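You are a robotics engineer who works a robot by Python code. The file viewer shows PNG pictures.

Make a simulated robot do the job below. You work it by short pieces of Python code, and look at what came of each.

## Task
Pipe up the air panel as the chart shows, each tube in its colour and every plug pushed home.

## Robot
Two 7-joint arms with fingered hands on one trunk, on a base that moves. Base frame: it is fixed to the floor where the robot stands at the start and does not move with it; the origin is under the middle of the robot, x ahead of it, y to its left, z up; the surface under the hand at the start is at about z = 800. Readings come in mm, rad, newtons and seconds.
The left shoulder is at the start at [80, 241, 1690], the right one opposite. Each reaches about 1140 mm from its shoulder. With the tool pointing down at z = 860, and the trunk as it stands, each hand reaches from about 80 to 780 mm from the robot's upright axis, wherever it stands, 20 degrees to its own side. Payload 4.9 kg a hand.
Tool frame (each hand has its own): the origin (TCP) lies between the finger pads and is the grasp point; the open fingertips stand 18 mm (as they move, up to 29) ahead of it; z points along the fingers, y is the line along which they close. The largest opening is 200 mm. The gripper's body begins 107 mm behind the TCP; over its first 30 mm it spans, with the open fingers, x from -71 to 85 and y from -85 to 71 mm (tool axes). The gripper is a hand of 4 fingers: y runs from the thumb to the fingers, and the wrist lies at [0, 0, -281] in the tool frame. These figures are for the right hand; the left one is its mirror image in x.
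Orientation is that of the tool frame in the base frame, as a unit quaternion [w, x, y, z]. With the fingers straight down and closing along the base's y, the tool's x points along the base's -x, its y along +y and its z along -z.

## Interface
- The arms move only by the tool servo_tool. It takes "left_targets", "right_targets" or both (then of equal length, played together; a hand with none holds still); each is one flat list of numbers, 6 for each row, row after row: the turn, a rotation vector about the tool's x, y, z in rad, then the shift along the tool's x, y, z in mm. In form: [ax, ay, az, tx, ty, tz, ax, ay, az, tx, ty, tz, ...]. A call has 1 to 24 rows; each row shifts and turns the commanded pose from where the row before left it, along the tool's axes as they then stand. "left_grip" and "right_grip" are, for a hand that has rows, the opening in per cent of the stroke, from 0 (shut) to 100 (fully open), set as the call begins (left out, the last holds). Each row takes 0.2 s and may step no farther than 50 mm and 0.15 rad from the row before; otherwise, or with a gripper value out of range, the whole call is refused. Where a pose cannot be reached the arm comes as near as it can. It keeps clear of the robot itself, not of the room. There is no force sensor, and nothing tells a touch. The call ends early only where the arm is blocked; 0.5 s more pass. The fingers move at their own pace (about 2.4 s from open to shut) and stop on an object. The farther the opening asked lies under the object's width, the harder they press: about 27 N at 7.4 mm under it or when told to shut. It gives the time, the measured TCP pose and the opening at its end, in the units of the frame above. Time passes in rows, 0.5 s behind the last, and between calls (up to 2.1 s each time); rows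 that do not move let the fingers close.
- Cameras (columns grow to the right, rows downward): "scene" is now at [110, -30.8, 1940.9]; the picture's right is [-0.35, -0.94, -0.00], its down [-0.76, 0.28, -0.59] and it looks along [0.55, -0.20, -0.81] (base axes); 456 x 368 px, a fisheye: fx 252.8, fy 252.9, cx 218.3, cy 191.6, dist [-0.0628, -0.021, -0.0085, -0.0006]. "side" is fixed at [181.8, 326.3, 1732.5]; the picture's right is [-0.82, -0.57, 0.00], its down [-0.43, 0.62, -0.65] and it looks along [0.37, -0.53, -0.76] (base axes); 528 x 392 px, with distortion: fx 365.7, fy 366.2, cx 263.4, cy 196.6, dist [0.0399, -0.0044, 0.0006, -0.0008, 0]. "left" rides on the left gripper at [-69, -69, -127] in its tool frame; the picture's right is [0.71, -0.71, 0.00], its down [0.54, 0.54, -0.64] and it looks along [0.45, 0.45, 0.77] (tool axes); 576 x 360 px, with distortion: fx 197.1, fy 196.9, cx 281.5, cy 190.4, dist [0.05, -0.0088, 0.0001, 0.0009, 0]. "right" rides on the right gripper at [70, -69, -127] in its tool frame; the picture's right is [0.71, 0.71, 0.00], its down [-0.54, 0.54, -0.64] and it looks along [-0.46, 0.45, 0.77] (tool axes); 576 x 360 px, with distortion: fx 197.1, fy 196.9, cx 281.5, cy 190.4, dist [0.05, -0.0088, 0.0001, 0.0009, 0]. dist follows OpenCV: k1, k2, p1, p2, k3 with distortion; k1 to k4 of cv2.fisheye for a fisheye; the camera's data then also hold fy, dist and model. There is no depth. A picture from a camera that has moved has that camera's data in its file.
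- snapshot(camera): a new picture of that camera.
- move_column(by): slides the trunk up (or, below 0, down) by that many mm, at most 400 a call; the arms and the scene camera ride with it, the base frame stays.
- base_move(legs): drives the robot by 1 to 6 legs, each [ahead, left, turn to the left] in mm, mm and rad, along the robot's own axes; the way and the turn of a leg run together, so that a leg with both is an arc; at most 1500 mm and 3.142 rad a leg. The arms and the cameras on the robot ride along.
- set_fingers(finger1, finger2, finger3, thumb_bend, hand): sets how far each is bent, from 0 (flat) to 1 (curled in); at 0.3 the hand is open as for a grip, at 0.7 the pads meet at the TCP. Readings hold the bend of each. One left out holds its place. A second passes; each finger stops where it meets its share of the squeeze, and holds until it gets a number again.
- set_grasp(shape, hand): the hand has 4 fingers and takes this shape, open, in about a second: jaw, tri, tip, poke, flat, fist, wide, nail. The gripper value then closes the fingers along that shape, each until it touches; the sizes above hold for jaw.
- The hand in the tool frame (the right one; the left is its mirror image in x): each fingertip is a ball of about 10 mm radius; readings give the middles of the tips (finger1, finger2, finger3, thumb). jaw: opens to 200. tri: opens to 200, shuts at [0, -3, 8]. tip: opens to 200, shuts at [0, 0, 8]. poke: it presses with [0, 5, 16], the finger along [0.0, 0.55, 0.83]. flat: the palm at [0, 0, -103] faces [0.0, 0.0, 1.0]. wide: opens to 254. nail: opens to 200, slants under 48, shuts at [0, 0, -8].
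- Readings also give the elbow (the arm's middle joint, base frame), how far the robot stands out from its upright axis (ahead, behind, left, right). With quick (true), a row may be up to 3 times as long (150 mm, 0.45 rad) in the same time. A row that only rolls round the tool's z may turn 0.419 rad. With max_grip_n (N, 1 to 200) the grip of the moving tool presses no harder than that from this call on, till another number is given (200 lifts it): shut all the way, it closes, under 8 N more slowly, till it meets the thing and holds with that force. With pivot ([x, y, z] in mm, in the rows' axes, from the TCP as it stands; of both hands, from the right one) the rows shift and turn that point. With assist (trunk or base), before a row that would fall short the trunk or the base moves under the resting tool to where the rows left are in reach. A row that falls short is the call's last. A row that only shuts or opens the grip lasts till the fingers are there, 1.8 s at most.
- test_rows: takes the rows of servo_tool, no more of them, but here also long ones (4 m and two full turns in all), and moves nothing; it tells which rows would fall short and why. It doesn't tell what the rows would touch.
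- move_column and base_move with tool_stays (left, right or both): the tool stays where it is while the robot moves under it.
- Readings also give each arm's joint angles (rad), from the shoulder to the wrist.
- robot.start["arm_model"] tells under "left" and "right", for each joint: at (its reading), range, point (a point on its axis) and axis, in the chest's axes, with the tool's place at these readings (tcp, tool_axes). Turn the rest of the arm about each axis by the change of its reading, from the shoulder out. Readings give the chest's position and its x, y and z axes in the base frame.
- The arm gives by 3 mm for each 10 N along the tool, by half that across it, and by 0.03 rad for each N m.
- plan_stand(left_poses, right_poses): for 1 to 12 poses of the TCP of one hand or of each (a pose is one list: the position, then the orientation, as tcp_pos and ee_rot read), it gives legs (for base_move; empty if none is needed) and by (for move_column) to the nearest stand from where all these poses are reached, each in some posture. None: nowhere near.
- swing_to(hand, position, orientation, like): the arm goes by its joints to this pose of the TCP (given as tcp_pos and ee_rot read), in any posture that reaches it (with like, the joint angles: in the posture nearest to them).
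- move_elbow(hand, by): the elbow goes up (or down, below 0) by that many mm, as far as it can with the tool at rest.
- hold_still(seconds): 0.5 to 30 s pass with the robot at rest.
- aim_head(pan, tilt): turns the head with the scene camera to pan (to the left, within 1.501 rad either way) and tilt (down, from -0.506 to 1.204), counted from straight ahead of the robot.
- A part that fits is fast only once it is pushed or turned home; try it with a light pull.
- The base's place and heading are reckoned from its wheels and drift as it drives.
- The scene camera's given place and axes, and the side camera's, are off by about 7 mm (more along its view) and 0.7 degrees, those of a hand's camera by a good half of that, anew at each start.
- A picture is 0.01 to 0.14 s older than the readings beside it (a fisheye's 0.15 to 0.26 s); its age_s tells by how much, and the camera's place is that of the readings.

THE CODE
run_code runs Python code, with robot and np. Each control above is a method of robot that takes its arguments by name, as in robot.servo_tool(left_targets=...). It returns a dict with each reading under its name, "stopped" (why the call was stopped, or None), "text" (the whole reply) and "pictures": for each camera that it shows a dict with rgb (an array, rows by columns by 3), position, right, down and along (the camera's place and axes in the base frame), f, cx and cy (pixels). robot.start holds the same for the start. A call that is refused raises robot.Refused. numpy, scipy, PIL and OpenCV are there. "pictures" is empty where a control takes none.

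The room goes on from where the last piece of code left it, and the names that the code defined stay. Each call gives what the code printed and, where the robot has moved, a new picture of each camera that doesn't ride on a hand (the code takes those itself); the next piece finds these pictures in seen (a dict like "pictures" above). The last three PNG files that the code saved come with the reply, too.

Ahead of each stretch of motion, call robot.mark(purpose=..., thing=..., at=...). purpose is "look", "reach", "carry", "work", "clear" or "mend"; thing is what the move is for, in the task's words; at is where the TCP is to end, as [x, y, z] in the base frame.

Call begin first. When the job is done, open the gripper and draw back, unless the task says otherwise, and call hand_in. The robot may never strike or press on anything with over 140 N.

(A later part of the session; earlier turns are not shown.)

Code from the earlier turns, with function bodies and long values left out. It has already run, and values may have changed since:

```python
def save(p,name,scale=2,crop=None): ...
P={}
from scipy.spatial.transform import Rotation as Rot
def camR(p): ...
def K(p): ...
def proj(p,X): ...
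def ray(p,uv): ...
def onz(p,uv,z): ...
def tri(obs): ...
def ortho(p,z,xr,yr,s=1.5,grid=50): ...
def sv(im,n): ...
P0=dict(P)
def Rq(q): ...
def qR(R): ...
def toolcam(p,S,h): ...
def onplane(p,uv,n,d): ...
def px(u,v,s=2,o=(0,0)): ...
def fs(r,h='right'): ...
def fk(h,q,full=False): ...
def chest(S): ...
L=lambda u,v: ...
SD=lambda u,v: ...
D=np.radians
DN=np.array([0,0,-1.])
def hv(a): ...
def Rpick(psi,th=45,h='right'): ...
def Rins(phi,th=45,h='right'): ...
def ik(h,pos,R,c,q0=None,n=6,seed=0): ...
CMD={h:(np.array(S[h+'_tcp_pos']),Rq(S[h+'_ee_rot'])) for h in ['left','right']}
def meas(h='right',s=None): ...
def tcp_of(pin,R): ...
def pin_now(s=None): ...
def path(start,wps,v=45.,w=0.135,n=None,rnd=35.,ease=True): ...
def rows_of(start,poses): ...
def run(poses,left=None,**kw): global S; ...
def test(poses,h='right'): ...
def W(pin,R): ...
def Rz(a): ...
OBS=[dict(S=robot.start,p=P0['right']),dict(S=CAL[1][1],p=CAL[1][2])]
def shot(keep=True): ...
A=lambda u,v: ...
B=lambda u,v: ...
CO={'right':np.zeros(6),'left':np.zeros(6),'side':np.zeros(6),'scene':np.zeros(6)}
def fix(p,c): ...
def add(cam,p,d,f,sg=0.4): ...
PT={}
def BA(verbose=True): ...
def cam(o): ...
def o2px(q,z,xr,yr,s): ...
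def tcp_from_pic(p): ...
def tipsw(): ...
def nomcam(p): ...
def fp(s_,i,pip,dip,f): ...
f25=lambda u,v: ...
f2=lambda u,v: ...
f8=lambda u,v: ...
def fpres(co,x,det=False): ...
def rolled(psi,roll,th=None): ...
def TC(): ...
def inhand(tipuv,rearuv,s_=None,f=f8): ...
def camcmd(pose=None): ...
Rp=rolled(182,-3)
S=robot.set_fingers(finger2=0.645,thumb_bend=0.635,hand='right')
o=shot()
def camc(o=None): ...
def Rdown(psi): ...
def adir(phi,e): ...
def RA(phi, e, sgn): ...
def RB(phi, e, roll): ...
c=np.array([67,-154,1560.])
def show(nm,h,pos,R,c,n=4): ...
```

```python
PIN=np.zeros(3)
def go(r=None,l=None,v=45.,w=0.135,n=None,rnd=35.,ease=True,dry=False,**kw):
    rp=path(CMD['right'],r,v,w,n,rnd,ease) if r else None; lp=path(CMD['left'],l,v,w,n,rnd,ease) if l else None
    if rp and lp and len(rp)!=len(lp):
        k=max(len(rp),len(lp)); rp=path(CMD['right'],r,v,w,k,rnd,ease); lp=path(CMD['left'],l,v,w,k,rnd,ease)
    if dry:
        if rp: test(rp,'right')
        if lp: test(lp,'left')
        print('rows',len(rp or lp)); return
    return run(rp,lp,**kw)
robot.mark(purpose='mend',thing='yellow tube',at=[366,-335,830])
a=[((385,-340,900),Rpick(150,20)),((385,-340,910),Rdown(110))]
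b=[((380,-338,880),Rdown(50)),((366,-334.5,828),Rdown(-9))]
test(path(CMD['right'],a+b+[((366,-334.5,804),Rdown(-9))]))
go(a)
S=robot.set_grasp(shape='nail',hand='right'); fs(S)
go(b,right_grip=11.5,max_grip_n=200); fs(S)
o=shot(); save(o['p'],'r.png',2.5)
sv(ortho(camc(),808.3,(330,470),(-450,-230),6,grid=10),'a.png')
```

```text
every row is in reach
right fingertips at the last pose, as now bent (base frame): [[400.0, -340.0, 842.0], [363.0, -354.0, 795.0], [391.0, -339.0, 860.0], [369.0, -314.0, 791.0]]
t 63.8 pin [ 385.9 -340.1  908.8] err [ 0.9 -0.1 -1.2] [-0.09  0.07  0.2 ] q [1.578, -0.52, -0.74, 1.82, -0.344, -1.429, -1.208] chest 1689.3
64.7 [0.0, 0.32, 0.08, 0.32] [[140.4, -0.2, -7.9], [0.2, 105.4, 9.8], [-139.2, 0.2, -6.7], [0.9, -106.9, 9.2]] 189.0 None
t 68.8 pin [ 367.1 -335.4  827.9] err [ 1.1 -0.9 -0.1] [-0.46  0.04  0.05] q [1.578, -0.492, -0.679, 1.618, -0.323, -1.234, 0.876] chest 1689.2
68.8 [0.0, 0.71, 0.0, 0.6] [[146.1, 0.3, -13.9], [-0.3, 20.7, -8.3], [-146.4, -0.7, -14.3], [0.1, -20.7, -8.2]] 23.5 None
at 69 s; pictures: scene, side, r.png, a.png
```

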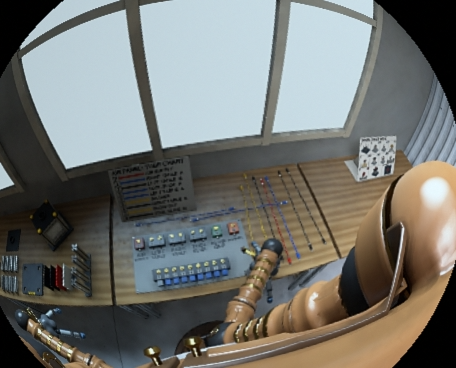

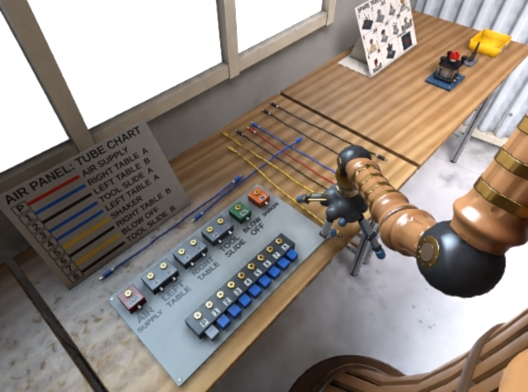

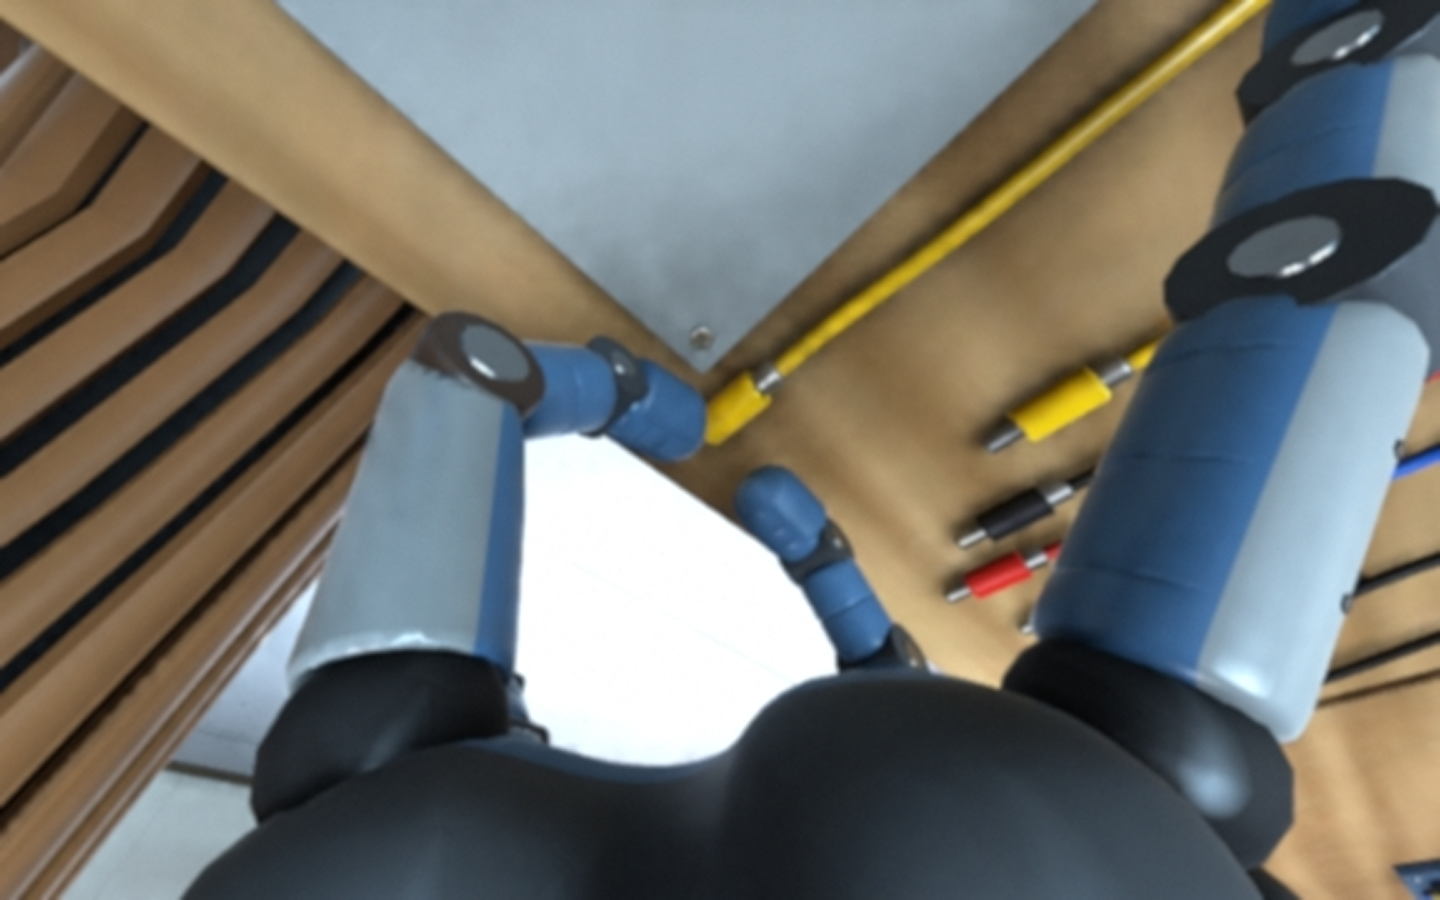

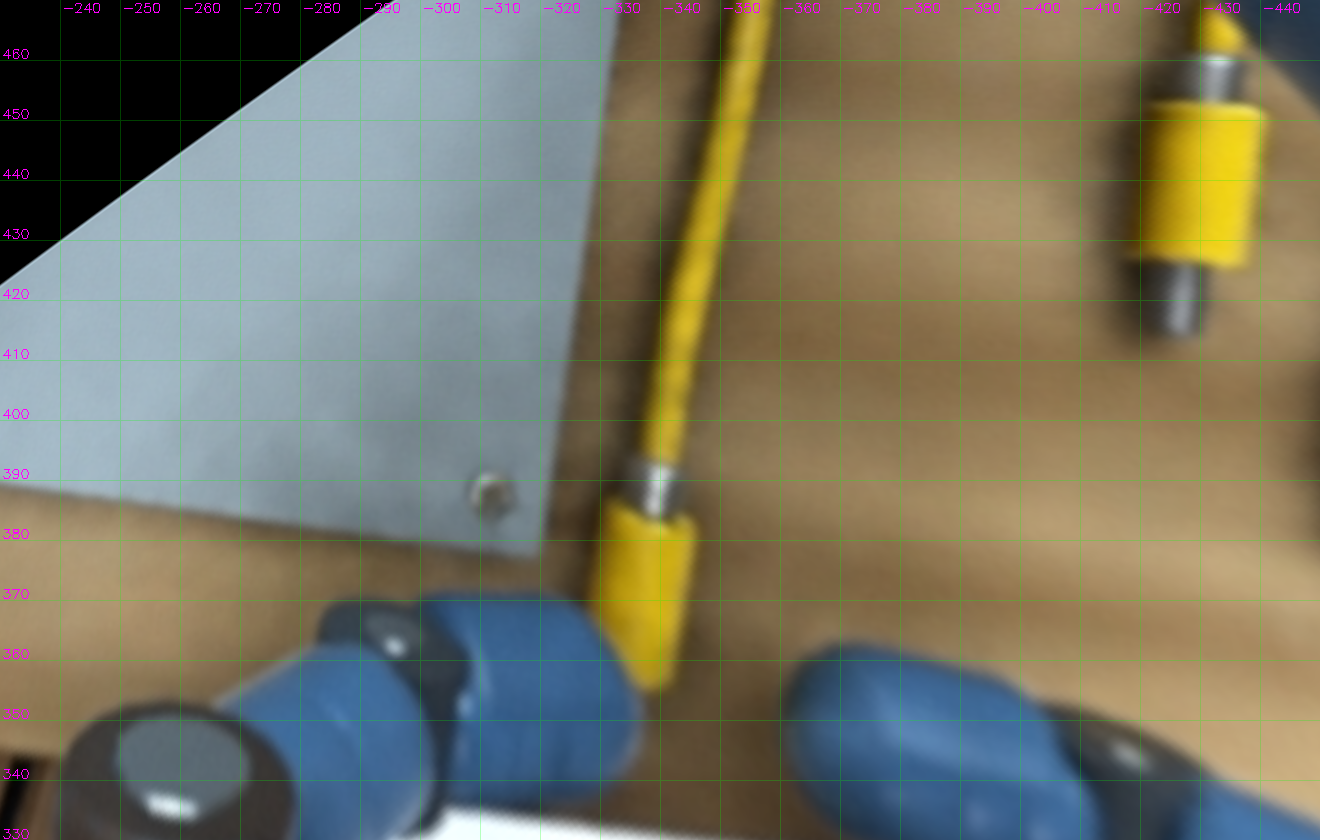

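```python
R_=Rdown(-9)
robot.mark(purpose='reach',thing='yellow tube',at=[365,-335,803])
run([((365.5,-334.5,z),R_) for z in (817,808,803)] and [(np.array((365.5,-334.5,z)),R_) for z in (817,808,803)]); fs(S); print(tipsw())
run([CMD['right']],right_grip=0,max_grip_n=5); fs(S); print(tipsw())
o=shot(); save(o['p'],'r.png',8,crop=(230,110,360,230))
```

```text
t 69.8 pin [ 364.4 -335.7  801.7] err [-1.1 -1.2 -1.3] [-0.46  0.04  0.05] q [1.539, -0.449, -0.668, 1.539, -0.3, -1.187, 0.92] chest 1689.2
69.8 [0.0, 0.71, 0.0, 0.6] [[146.1, 0.3, -13.9], [-0.3, 20.7, -8.3], [-146.2, 0.0, -13.1], [0.1, -20.7, -8.2]] 23.5 None
[[ 360.9 -356.   810.2]
 [ 367.7 -315.2  809.7]]
t 71.1 pin [ 364.3 -336.4  801.5] err [-1.2 -1.9 -1.5] [-0.58 -0.07  0.4 ] q [1.538, -0.452, -0.665, 1.541, -0.297, -1.183, 0.913] chest 1689.3
71.1 [0.0, 0.73, 0.12, 0.63] [[140.0, -1.0, -9.7], [0.3, 14.0, -9.3], [-135.8, -0.7, -5.3], [-0.2, -14.8, -9.1]] 11.2 None
[[ 362.5 -350.2  810.9]
 [ 366.3 -321.6  810.5]]
at 71 s; pictures: scene, side, r.png
```

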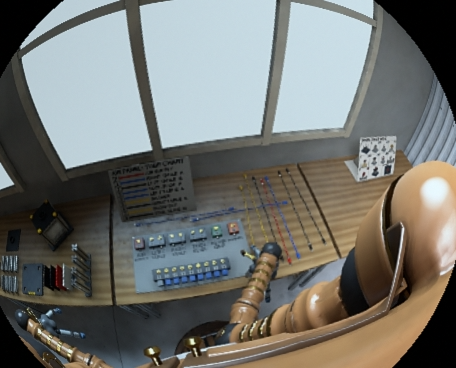

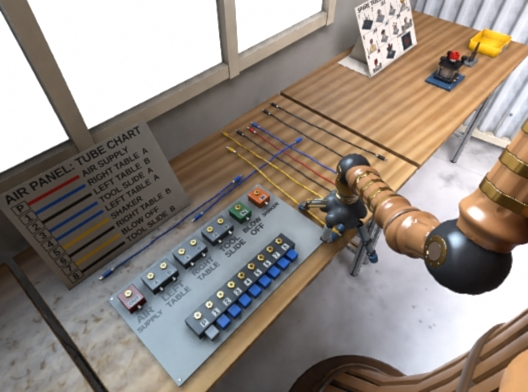

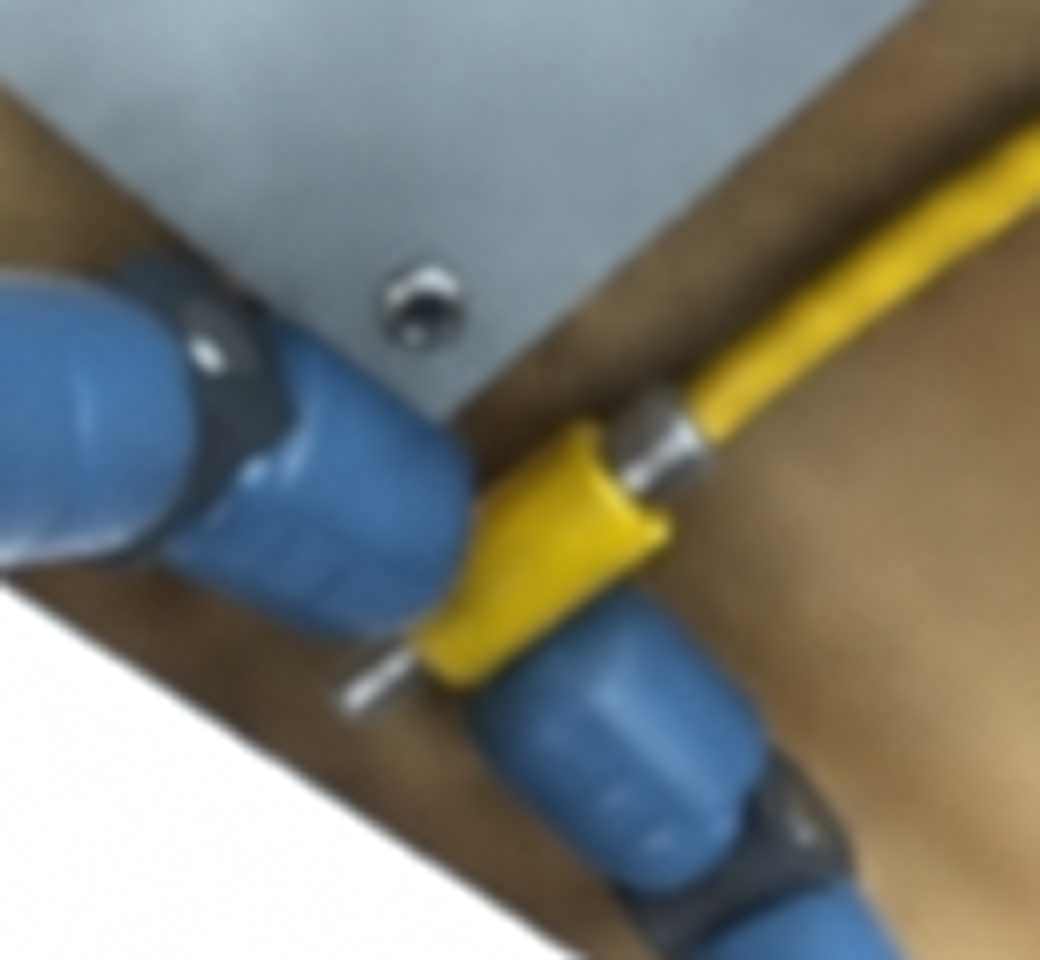

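```python
def A3(*a): return np.array(a,float)
robot.mark(purpose='carry',thing='yellow tube',at=[366,-335,870])
run([(A3(365.5,-334.5,z),R_) for z in (809,817,825,835,847,860,870)]); fs(S); print(tipsw())
o=shot(); save(o['p'],'r.png',2.5); save(o['p'],'r2.png',8,crop=(230,110,360,230))
P['side']=robot.snapshot(camera='side')['pictures']['side']; save(P['side'],'s.png',9,crop=(270,150,410,270))
```

```text
t 73.3 pin [ 366.  -333.5  869.7] err [ 0.5  1.  -0.3] [-0.56  0.16  0.17] q [1.497, -0.511, -0.653, 1.749, -0.316, -1.335, 0.89] chest 1689.2
73.3 [0.22, 0.73, 0.22, 0.63] [[121.9, -1.1, 2.6], [0.3, 14.0, -9.3], [-121.7, -0.2, 3.4], [0.3, -13.4, -9.0]] 11.2 None
[[ 364.2 -347.3  879.1]
 [ 368.4 -320.2  878.6]]
at 75 s; pictures: scene, side, r.png, r2.png, s.png
```

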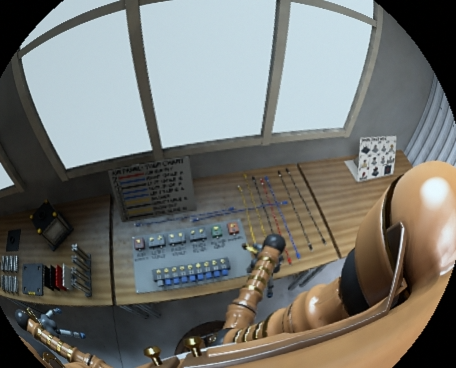

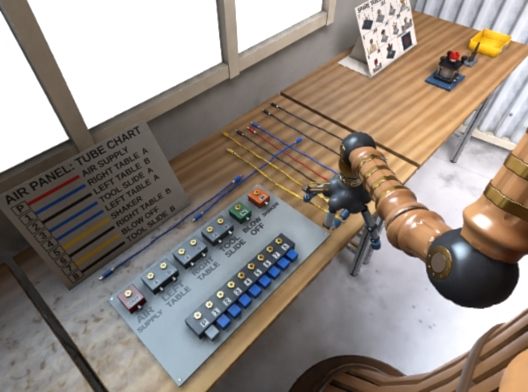

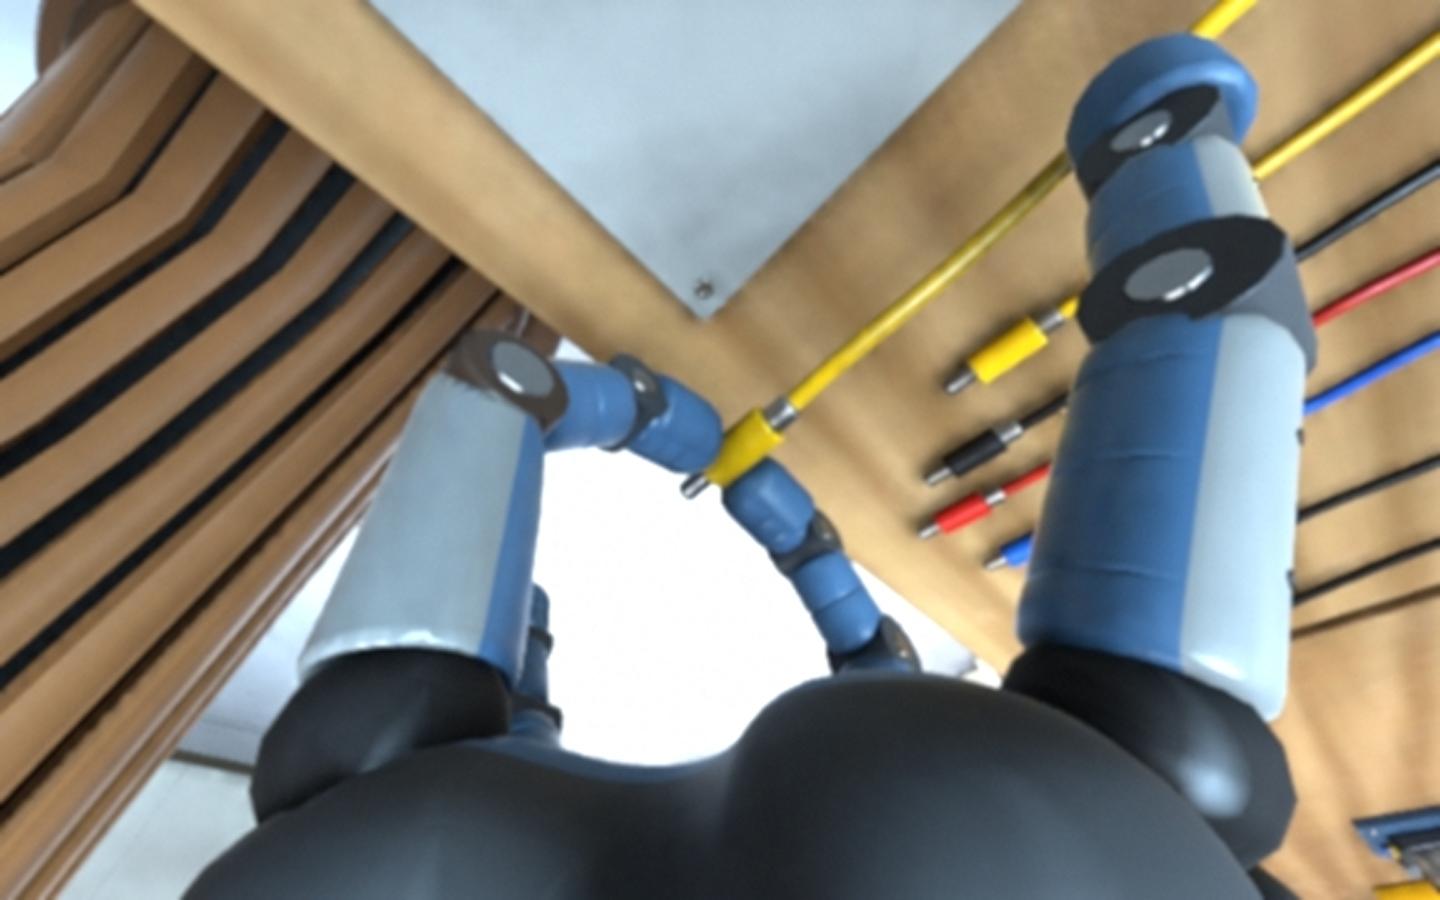

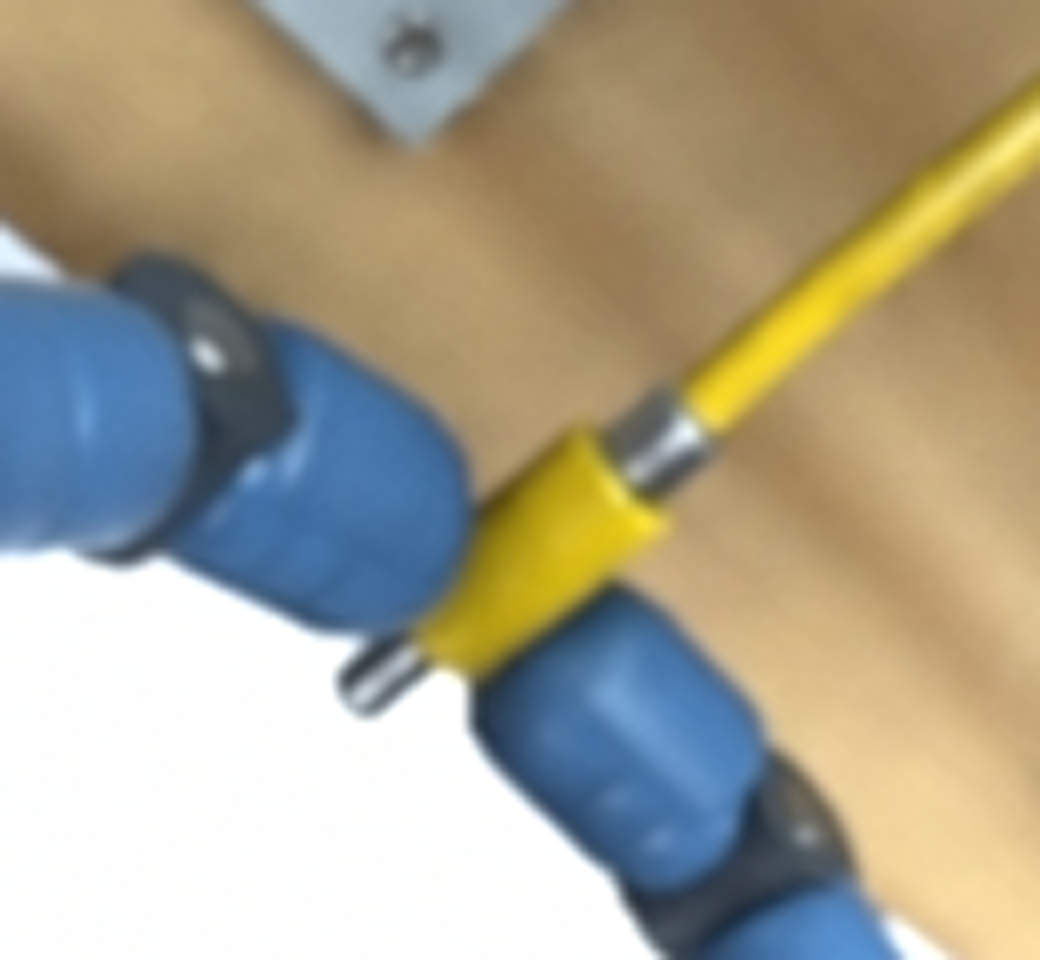

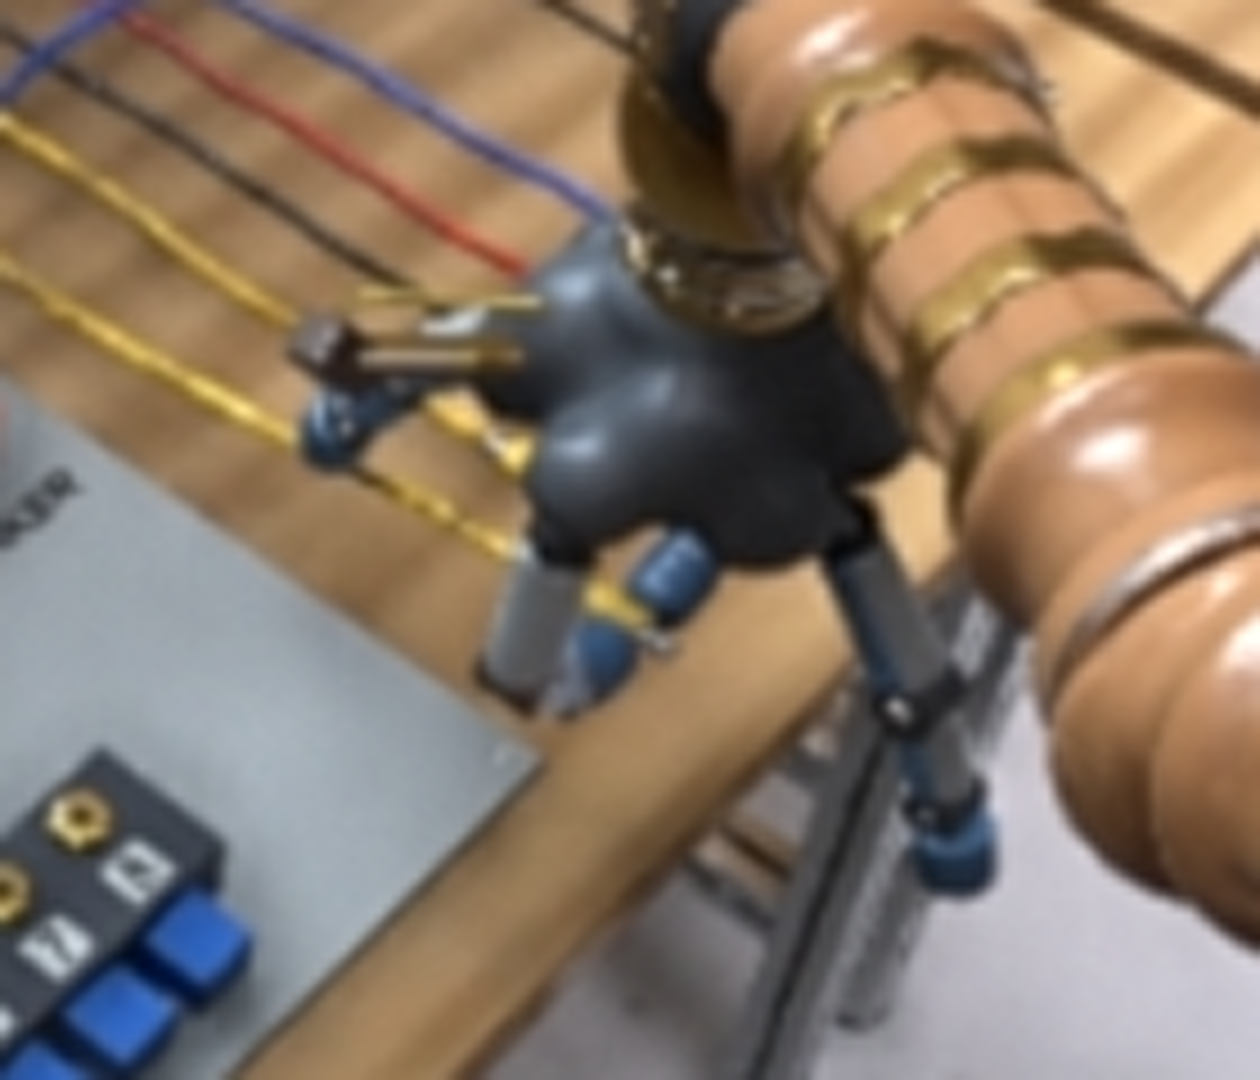

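```python
print('tip',onplane(TC(),f8(352,697),[0,1,0],0).round(1),'fer rear',onplane(TC(),f8(695,415),[0,1,0],0).round(1),'body rear',onplane(TC(),f8(625,480),[0,1,0],0).round(1))
for uv in [(800,396),(850,352),(900,313),(950,271),(1000,227),(1050,180),(1200,29),(1240,3)]: print(onplane(TC(),f25(*uv),[0,1,0],0).round(1))
r=robot.test_rows(right_targets=[0]*6); print(r['text'])
```

```text
tip [-16.3   0.   -8.4] fer rear [30.  0. -6.] body rear [21.3  0.  -7.6]
[33.2  0.  -5.1]
[51.2  0.  -2.9]
[66.7  0.  -3.1]
[81.  0. -2.]
[94.3  0.  -0.3]
[107.    0.    2.4]
[142.2   0.   13.1]
[147.4   0.   10.6]
every row is in reach
right fingertips at the last pose, as now bent (base frame): [[486.0, -354.0, 866.0], [363.0, -349.0, 878.0], [245.0, -316.0, 866.0], [367.0, -321.0, 878.0]]
at 78 s; pictures: scene, side
```

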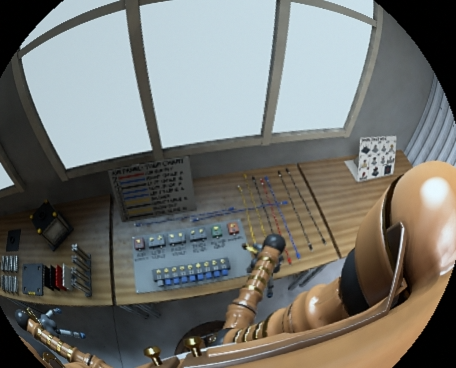

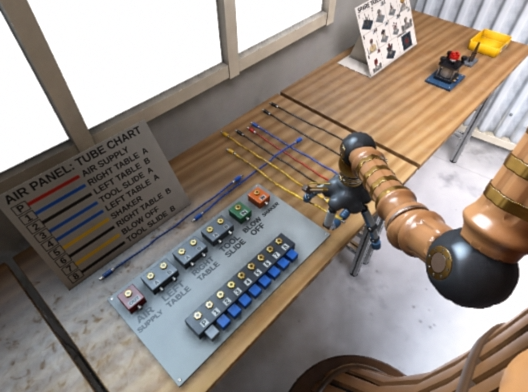

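```python
PZ=-7.5
def poseA(H,phi,e):   # H: point of the plug's axis between the nails
    R=RA(phi,e,-1); return (A3(*H)-R@A3(0,0,PZ),R)
def poseB(H,phi,e,roll,delta):  # tips' middles delta behind H
    R=RB(phi,e,roll); return (A3(*H)-(delta+8)*R[:,2],R)
def camdirB(roll,phi=-75,e=10): return (RB(phi,e,roll)@A3(-.707,-.707,0)).round(2)
for roll in (45,135,-45,-135): print(roll,camdirB(roll))
def test2(rp,lp):
    k=24; f=lambda ps:[ps[i] for i in np.linspace(0,len(ps)-1,k).round().astype(int)]
    r=robot.test_rows(right_targets=rows_of(CMD['right'],f(rp)),left_targets=rows_of(CMD['left'],f(lp))); print(r['text'][:1200])
H=(430,-260,1000);phi=-75;e=10
rp=path(CMD['right'],[((390,-320,950),Rdown(30)),poseA(H,phi,e)],n=16); rp+=[rp[-1]]*8
print(S['left_joint angles'],CMD['left'][1].round(2))
for roll in (-45,135):
    lp=path(CMD['left'],[poseB(H,phi,e,roll,200)],n=16); lp+=path(lp[-1],[poseB(H,phi,e,roll,27)],n=8,ease=False)
    print(roll); test2(rp,lp)
```

```text
45 [-0.97 -0.26 -0.  ]
135 [-0.04  0.17 -0.98]
-45 [ 0.04 -0.17  0.98]
-135 [0.97 0.26 0.  ]
[0.278, -0.136, 0.74, 1.957, 0.099, -1.862, 2.07] [[-0.09 -1.   -0.  ]
 [-1.    0.09 -0.  ]
 [ 0.    0.   -1.  ]]
-45
every row is in reach
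left fingertips at the last pose, as now bent (base frame): [[500.0, -227.0, 1081.0], [493.0, -201.0, 928.0], [343.0, -241.0, 927.0], [349.0, -267.0, 1081.0]]
right fingertips at the last pose, as now bent (base frame): [[398.0, -142.0, 1009.0], [443.0, -257.0, 1001.0], [460.0, -374.0, 968.0], [416.0, -264.0, 1001.0]]
135
left hand would fall short: row 7, 8, 9, 10, 12, 13, 14, 15, 16, 17, 18, 19, 20, 21, 22, 23, 24 (row 7: joint 6, 7 at its end (1 is at the shoulder); short by 46.0 mm and 0.122 rad; another posture of the arm reaches the last pose; with assist the robot looks for a place from which the rows are in reach)
left fingertips at the last pose, as now bent (base frame): [[343.0, -242.0, 928.0], [350.0, -267.0, 1081.0], [500.0, -227.0, 1082.0], [494.0, -201.0, 928.0]]
right fingertips at the last pose, as now bent (base frame): [[398.0, -142.0, 1009.0], [443.0, -257.0, 1001.0], [460.0, -374.0, 968.0], [416.0, -264.0, 1001.0]]
at 81 s; pictures: scene, side
```

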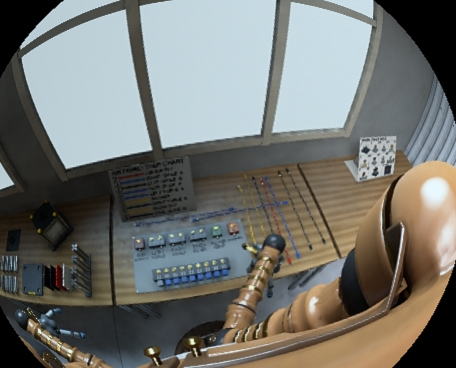

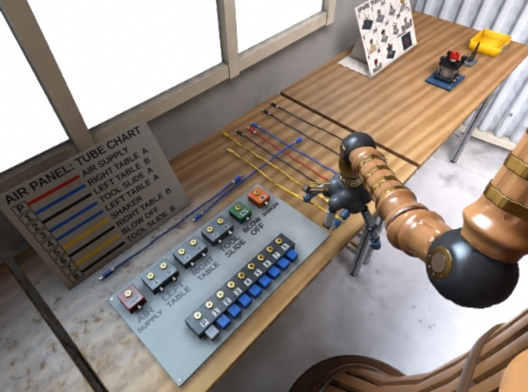

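```python
def run(poses,left=None,**kw):
    global S
    nn=max(len(poses or []),len(left or [])); nc=int(np.ceil(nn/24)); per=int(np.ceil(nn/nc))
    for i in range(0,nn,per):
        a=dict(kw); ch={}
        for h,ps in (('right',poses),('left',left)):
            if ps:
                ps=list(ps)+[ps[-1]]*(nn-len(ps)); ch[h]=ps[i:i+per]; a[h+'_targets']=rows_of(CMD[h],ch[h])
        S=robot.servo_tool(**a)
        for h in ch: CMD[h]=ch[h][-1]
        if S['stopped']:
            print('STOPPED',S['stopped'])
            for h in ch: CMD[h]=meas(h)
            break
    for h in ch:
        t,R=meas(h); print('t',S['time'],h,t.round(1),'err',(t-CMD[h][0]).round(1),np.degrees(Rot.from_matrix(R@CMD[h][1].T).as_rotvec()).round(1),'q',np.round(S[h+'_joint angles'],2).tolist(),'w',S[h+'_gripper_width'],'chest',S['chest position'][2])
    return S
MIR=np.diag([-1.,1,1])
def nomc(h):
    q={k:v for k,v in P0[h].items() if k!='rgb'}
    r_,d_,a_=A3(0.7071,0.7071,0),A3(-0.5413,0.5413,-0.6435),A3(-0.4551,0.4551,0.7654)
    if h=='right': q.update(position=A3(70,-69.3,-127.2),right=r_,down=d_,along=a_)
    else: q.update(position=A3(-69.3,-69.3,-127.2),right=-MIR@r_,down=MIR@d_,along=MIR@a_)
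    return q
def TC(h='right'): return fix(nomc(h),CO[h])
def at(q,pose):
    t,R=pose; q=dict(q); q['position']=t+R@q['position']
    for k in ['right','down','along']: q[k]=R@q[k]
    return q
def shot(h='right'):
    p=robot.snapshot(camera=h)['pictures'][h]
    o=dict(h=h,S=S,p=p,cmd=CMD[h]); OBS.append(o); return o
def camo(o,use='cmd'):
    q=at(TC(o['h']),o['cmd']) if use=='cmd' else fix(o['p'],CO[o['h']]); q['rgb']=o['p']['rgb']; return q
def snap(c): P[c]=robot.snapshot(camera=c)['pictures'][c]; return P[c]
H=A3(430,-260,1000);phi=-75;e=10
rw=[((385,-325,940),Rdown(25)),poseA(H,phi,e)]
lw=[((340,330,1080),RB(-75,55,-75)),poseB(H+A3(0,0,25),phi,e,45,230)]
test2(path(CMD['right'],rw,n=24),path(CMD['left'],lw,n=24))
print(len(path(CMD['left'],lw)))
```

```text
every row is in reach
left fingertips at the last pose, as now bent (base frame): [[297.0, -74.0, 1141.0], [448.0, -33.0, 1141.0], [441.0, -8.0, 988.0], [291.0, -48.0, 987.0]]
right fingertips at the last pose, as now bent (base frame): [[398.0, -142.0, 1009.0], [443.0, -256.0, 1000.0], [460.0, -374.0, 968.0], [416.0, -264.0, 1000.0]]
29
at 81 s; pictures: scene, side
```

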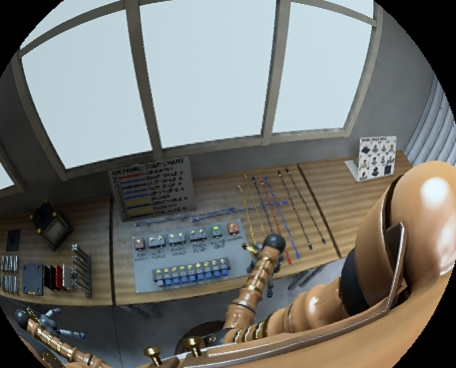

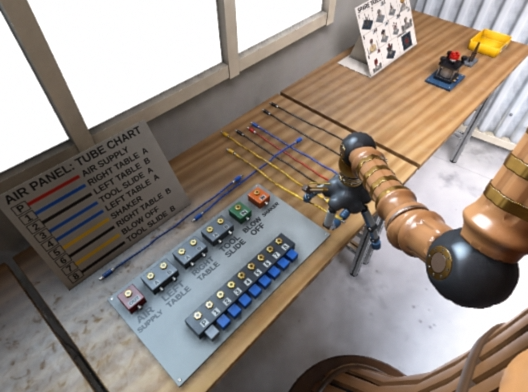

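```python
robot.mark(purpose='carry',thing='yellow tube',at=list(poseA(H,phi,e)[0]))
go(rw,lw,left_grip=35); fs(S); fs(S,'left')
oa=shot('right'); ob=shot('left')
save(oa['p'],'r.png',2.5); save(ob['p'],'l.png',2.5); save(snap('side'),'s.png',5,crop=(200,110,500,390))
```

```text
t 88.9 right [ 429.6 -259.2  991. ] err [-0.1 -0.5 -1.6] [-0.   0.  -0.3] q [0.97, -0.26, -0.63, 1.93, -0.01, -1.82, -0.61] w 0.0 chest 1689.4
t 88.9 left [ 368.7  -33.9 1065.8] err [-0.6 -0.3 -0.5] [ 0.  -0.1  0.1] q [-0.09, -0.48, 0.02, 1.76, 1.5, -1.21, -1.04] w 69.2 chest 1689.4
88.9 [0.0, 0.75, 0.0, 0.65] [[143.1, 0.3, -10.7], [-0.2, 9.5, -7.7], [-142.7, -0.3, -10.9], [0.3, -9.0, -8.5]] 0.0 None
88.9 [0.56, 0.56, 0.56, 0.56] [[-44.0, 0.9, 8.1], [0.2, 44.6, 7.7], [43.3, -0.1, 7.5], [-0.1, -43.4, 8.0]] 69.2 None
at 89 s; pictures: scene, side, r.png, l.png, s.png
```

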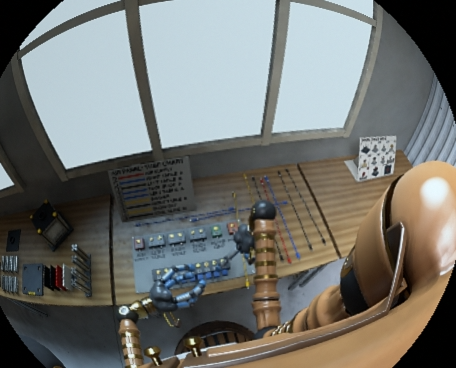

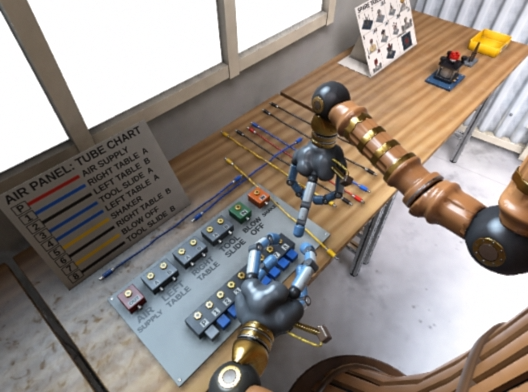

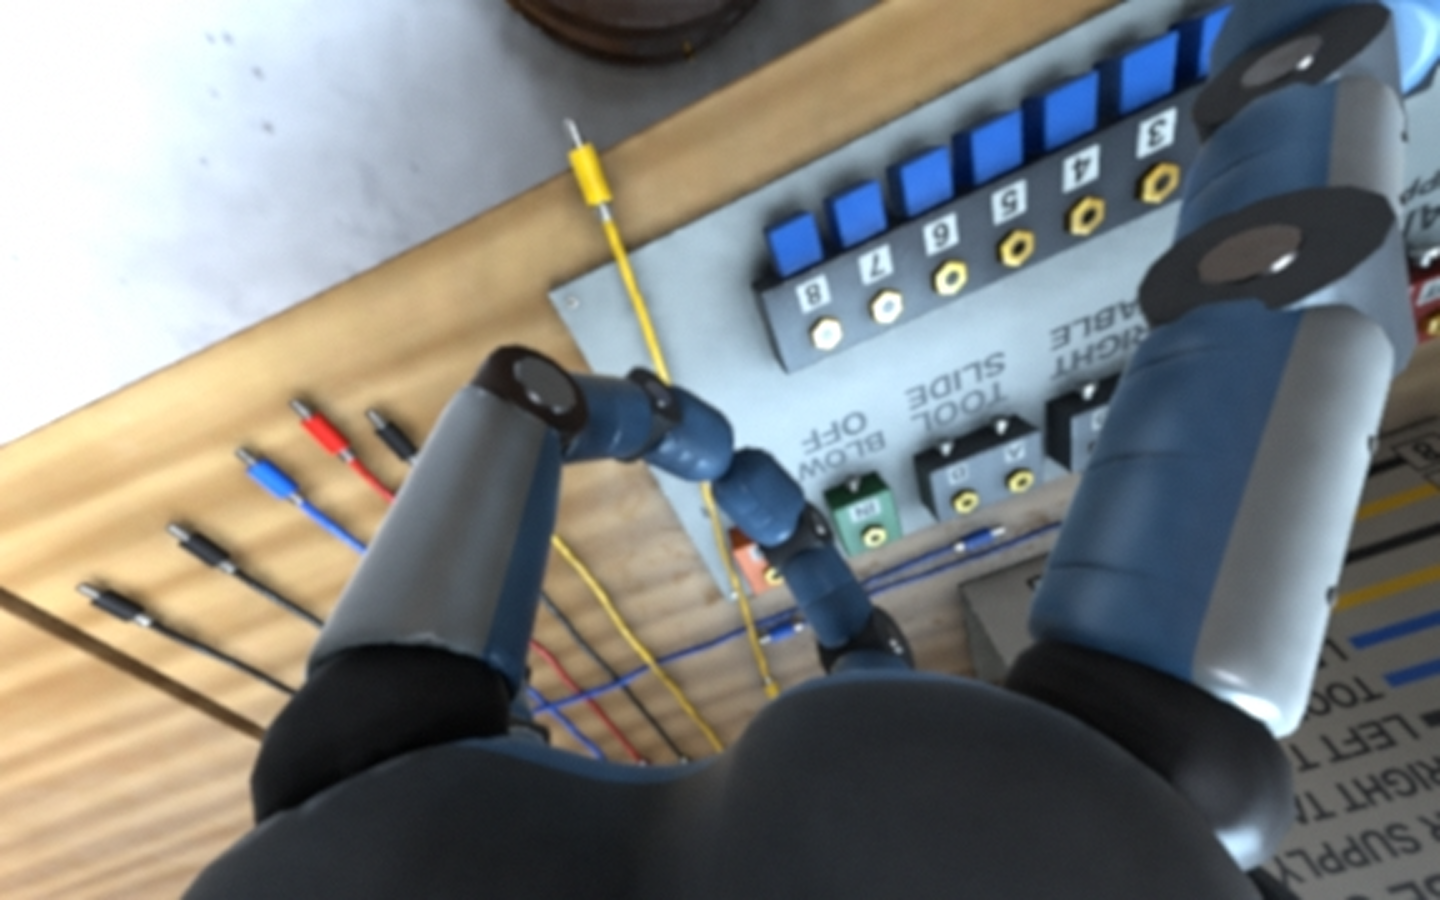

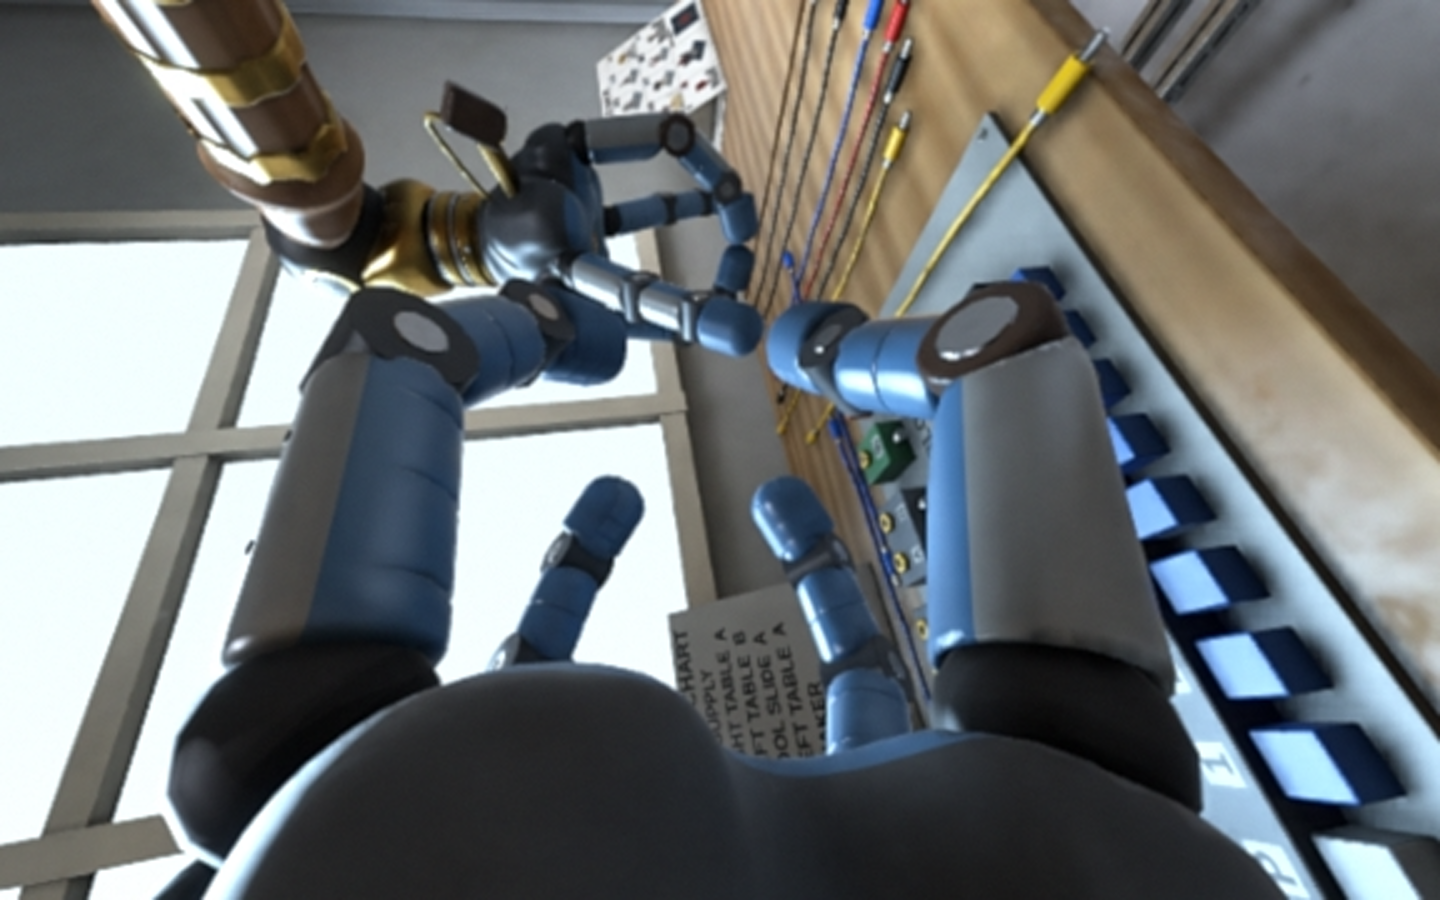

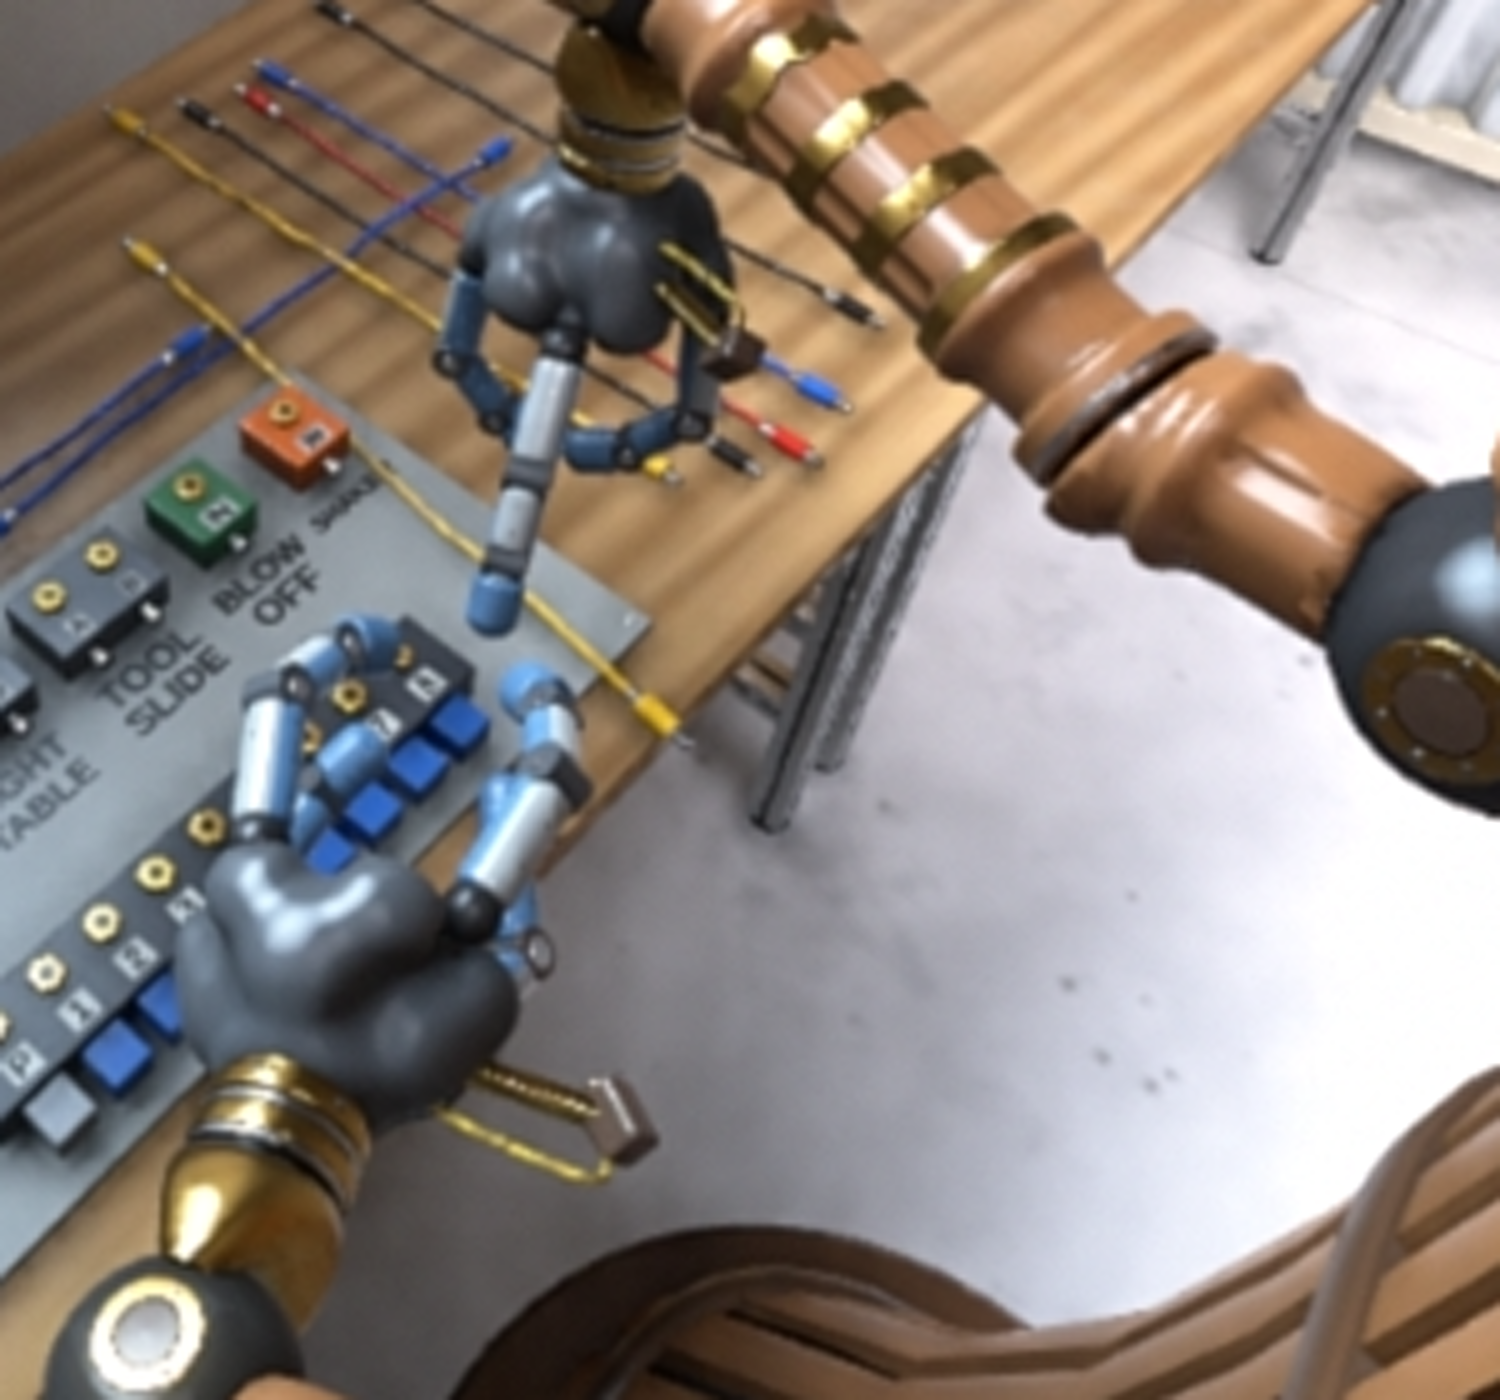

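```python
def axisdist(q,uv,c=(0,0)):
    d=ray(q,uv);p=q['position'];s=-((p[:2]-c)@d[:2])/(d[:2]@d[:2]);X=p+s*d;return np.hypot(*(X[:2]-c)).round(0),X[2].round(0)
q=fix(OBS[2]['p'],CO['right'])
print([axisdist(q,f25(*uv)) for uv in [(1000,2),(900,80),(800,155),(745,190),(690,190),(640,240),(605,275),(1440,255),(1300,283),(1150,320),(1030,345),(900,400)]])
q=fix(P['side'],CO['side'])
for uv,z in [((1060/3,822/3),0),((1360/3,485/3),0),((1095/3,792/3),0)]: print('leg',onz(q,np.array(uv),z).round(0))
sv(ortho(camo(oa),837,(440,740),(-330,10),4.5,grid=20),'a.png')
sv(ortho(camo(oa),808,(300,500),(-780,-220),2.8,grid=20),'b.png')
save(ob['p'],'c.png',5,crop=(140,90,440,300))
```

```text
[(np.float64(235.0), np.float64(787.0)), (np.float64(235.0), np.float64(691.0)), (np.float64(238.0), np.float64(547.0)), (np.float64(246.0), np.float64(440.0)), (np.float64(295.0), np.float64(368.0)), (np.float64(292.0), np.float64(173.0)), (np.float64(289.0), np.float64(-28.0)), (np.float64(68.0), np.float64(989.0)), (np.float64(68.0), np.float64(929.0)), (np.float64(75.0), np.float64(841.0)), (np.float64(77.0), np.float64(740.0)), (np.float64(121.0), np.float64(572.0))]
leg [ 328. -722.    0.]
leg [  147. -1877.     0.]
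leg [ 302. -812.    0.]
at 89 s; pictures: a.png, b.png, c.png
```

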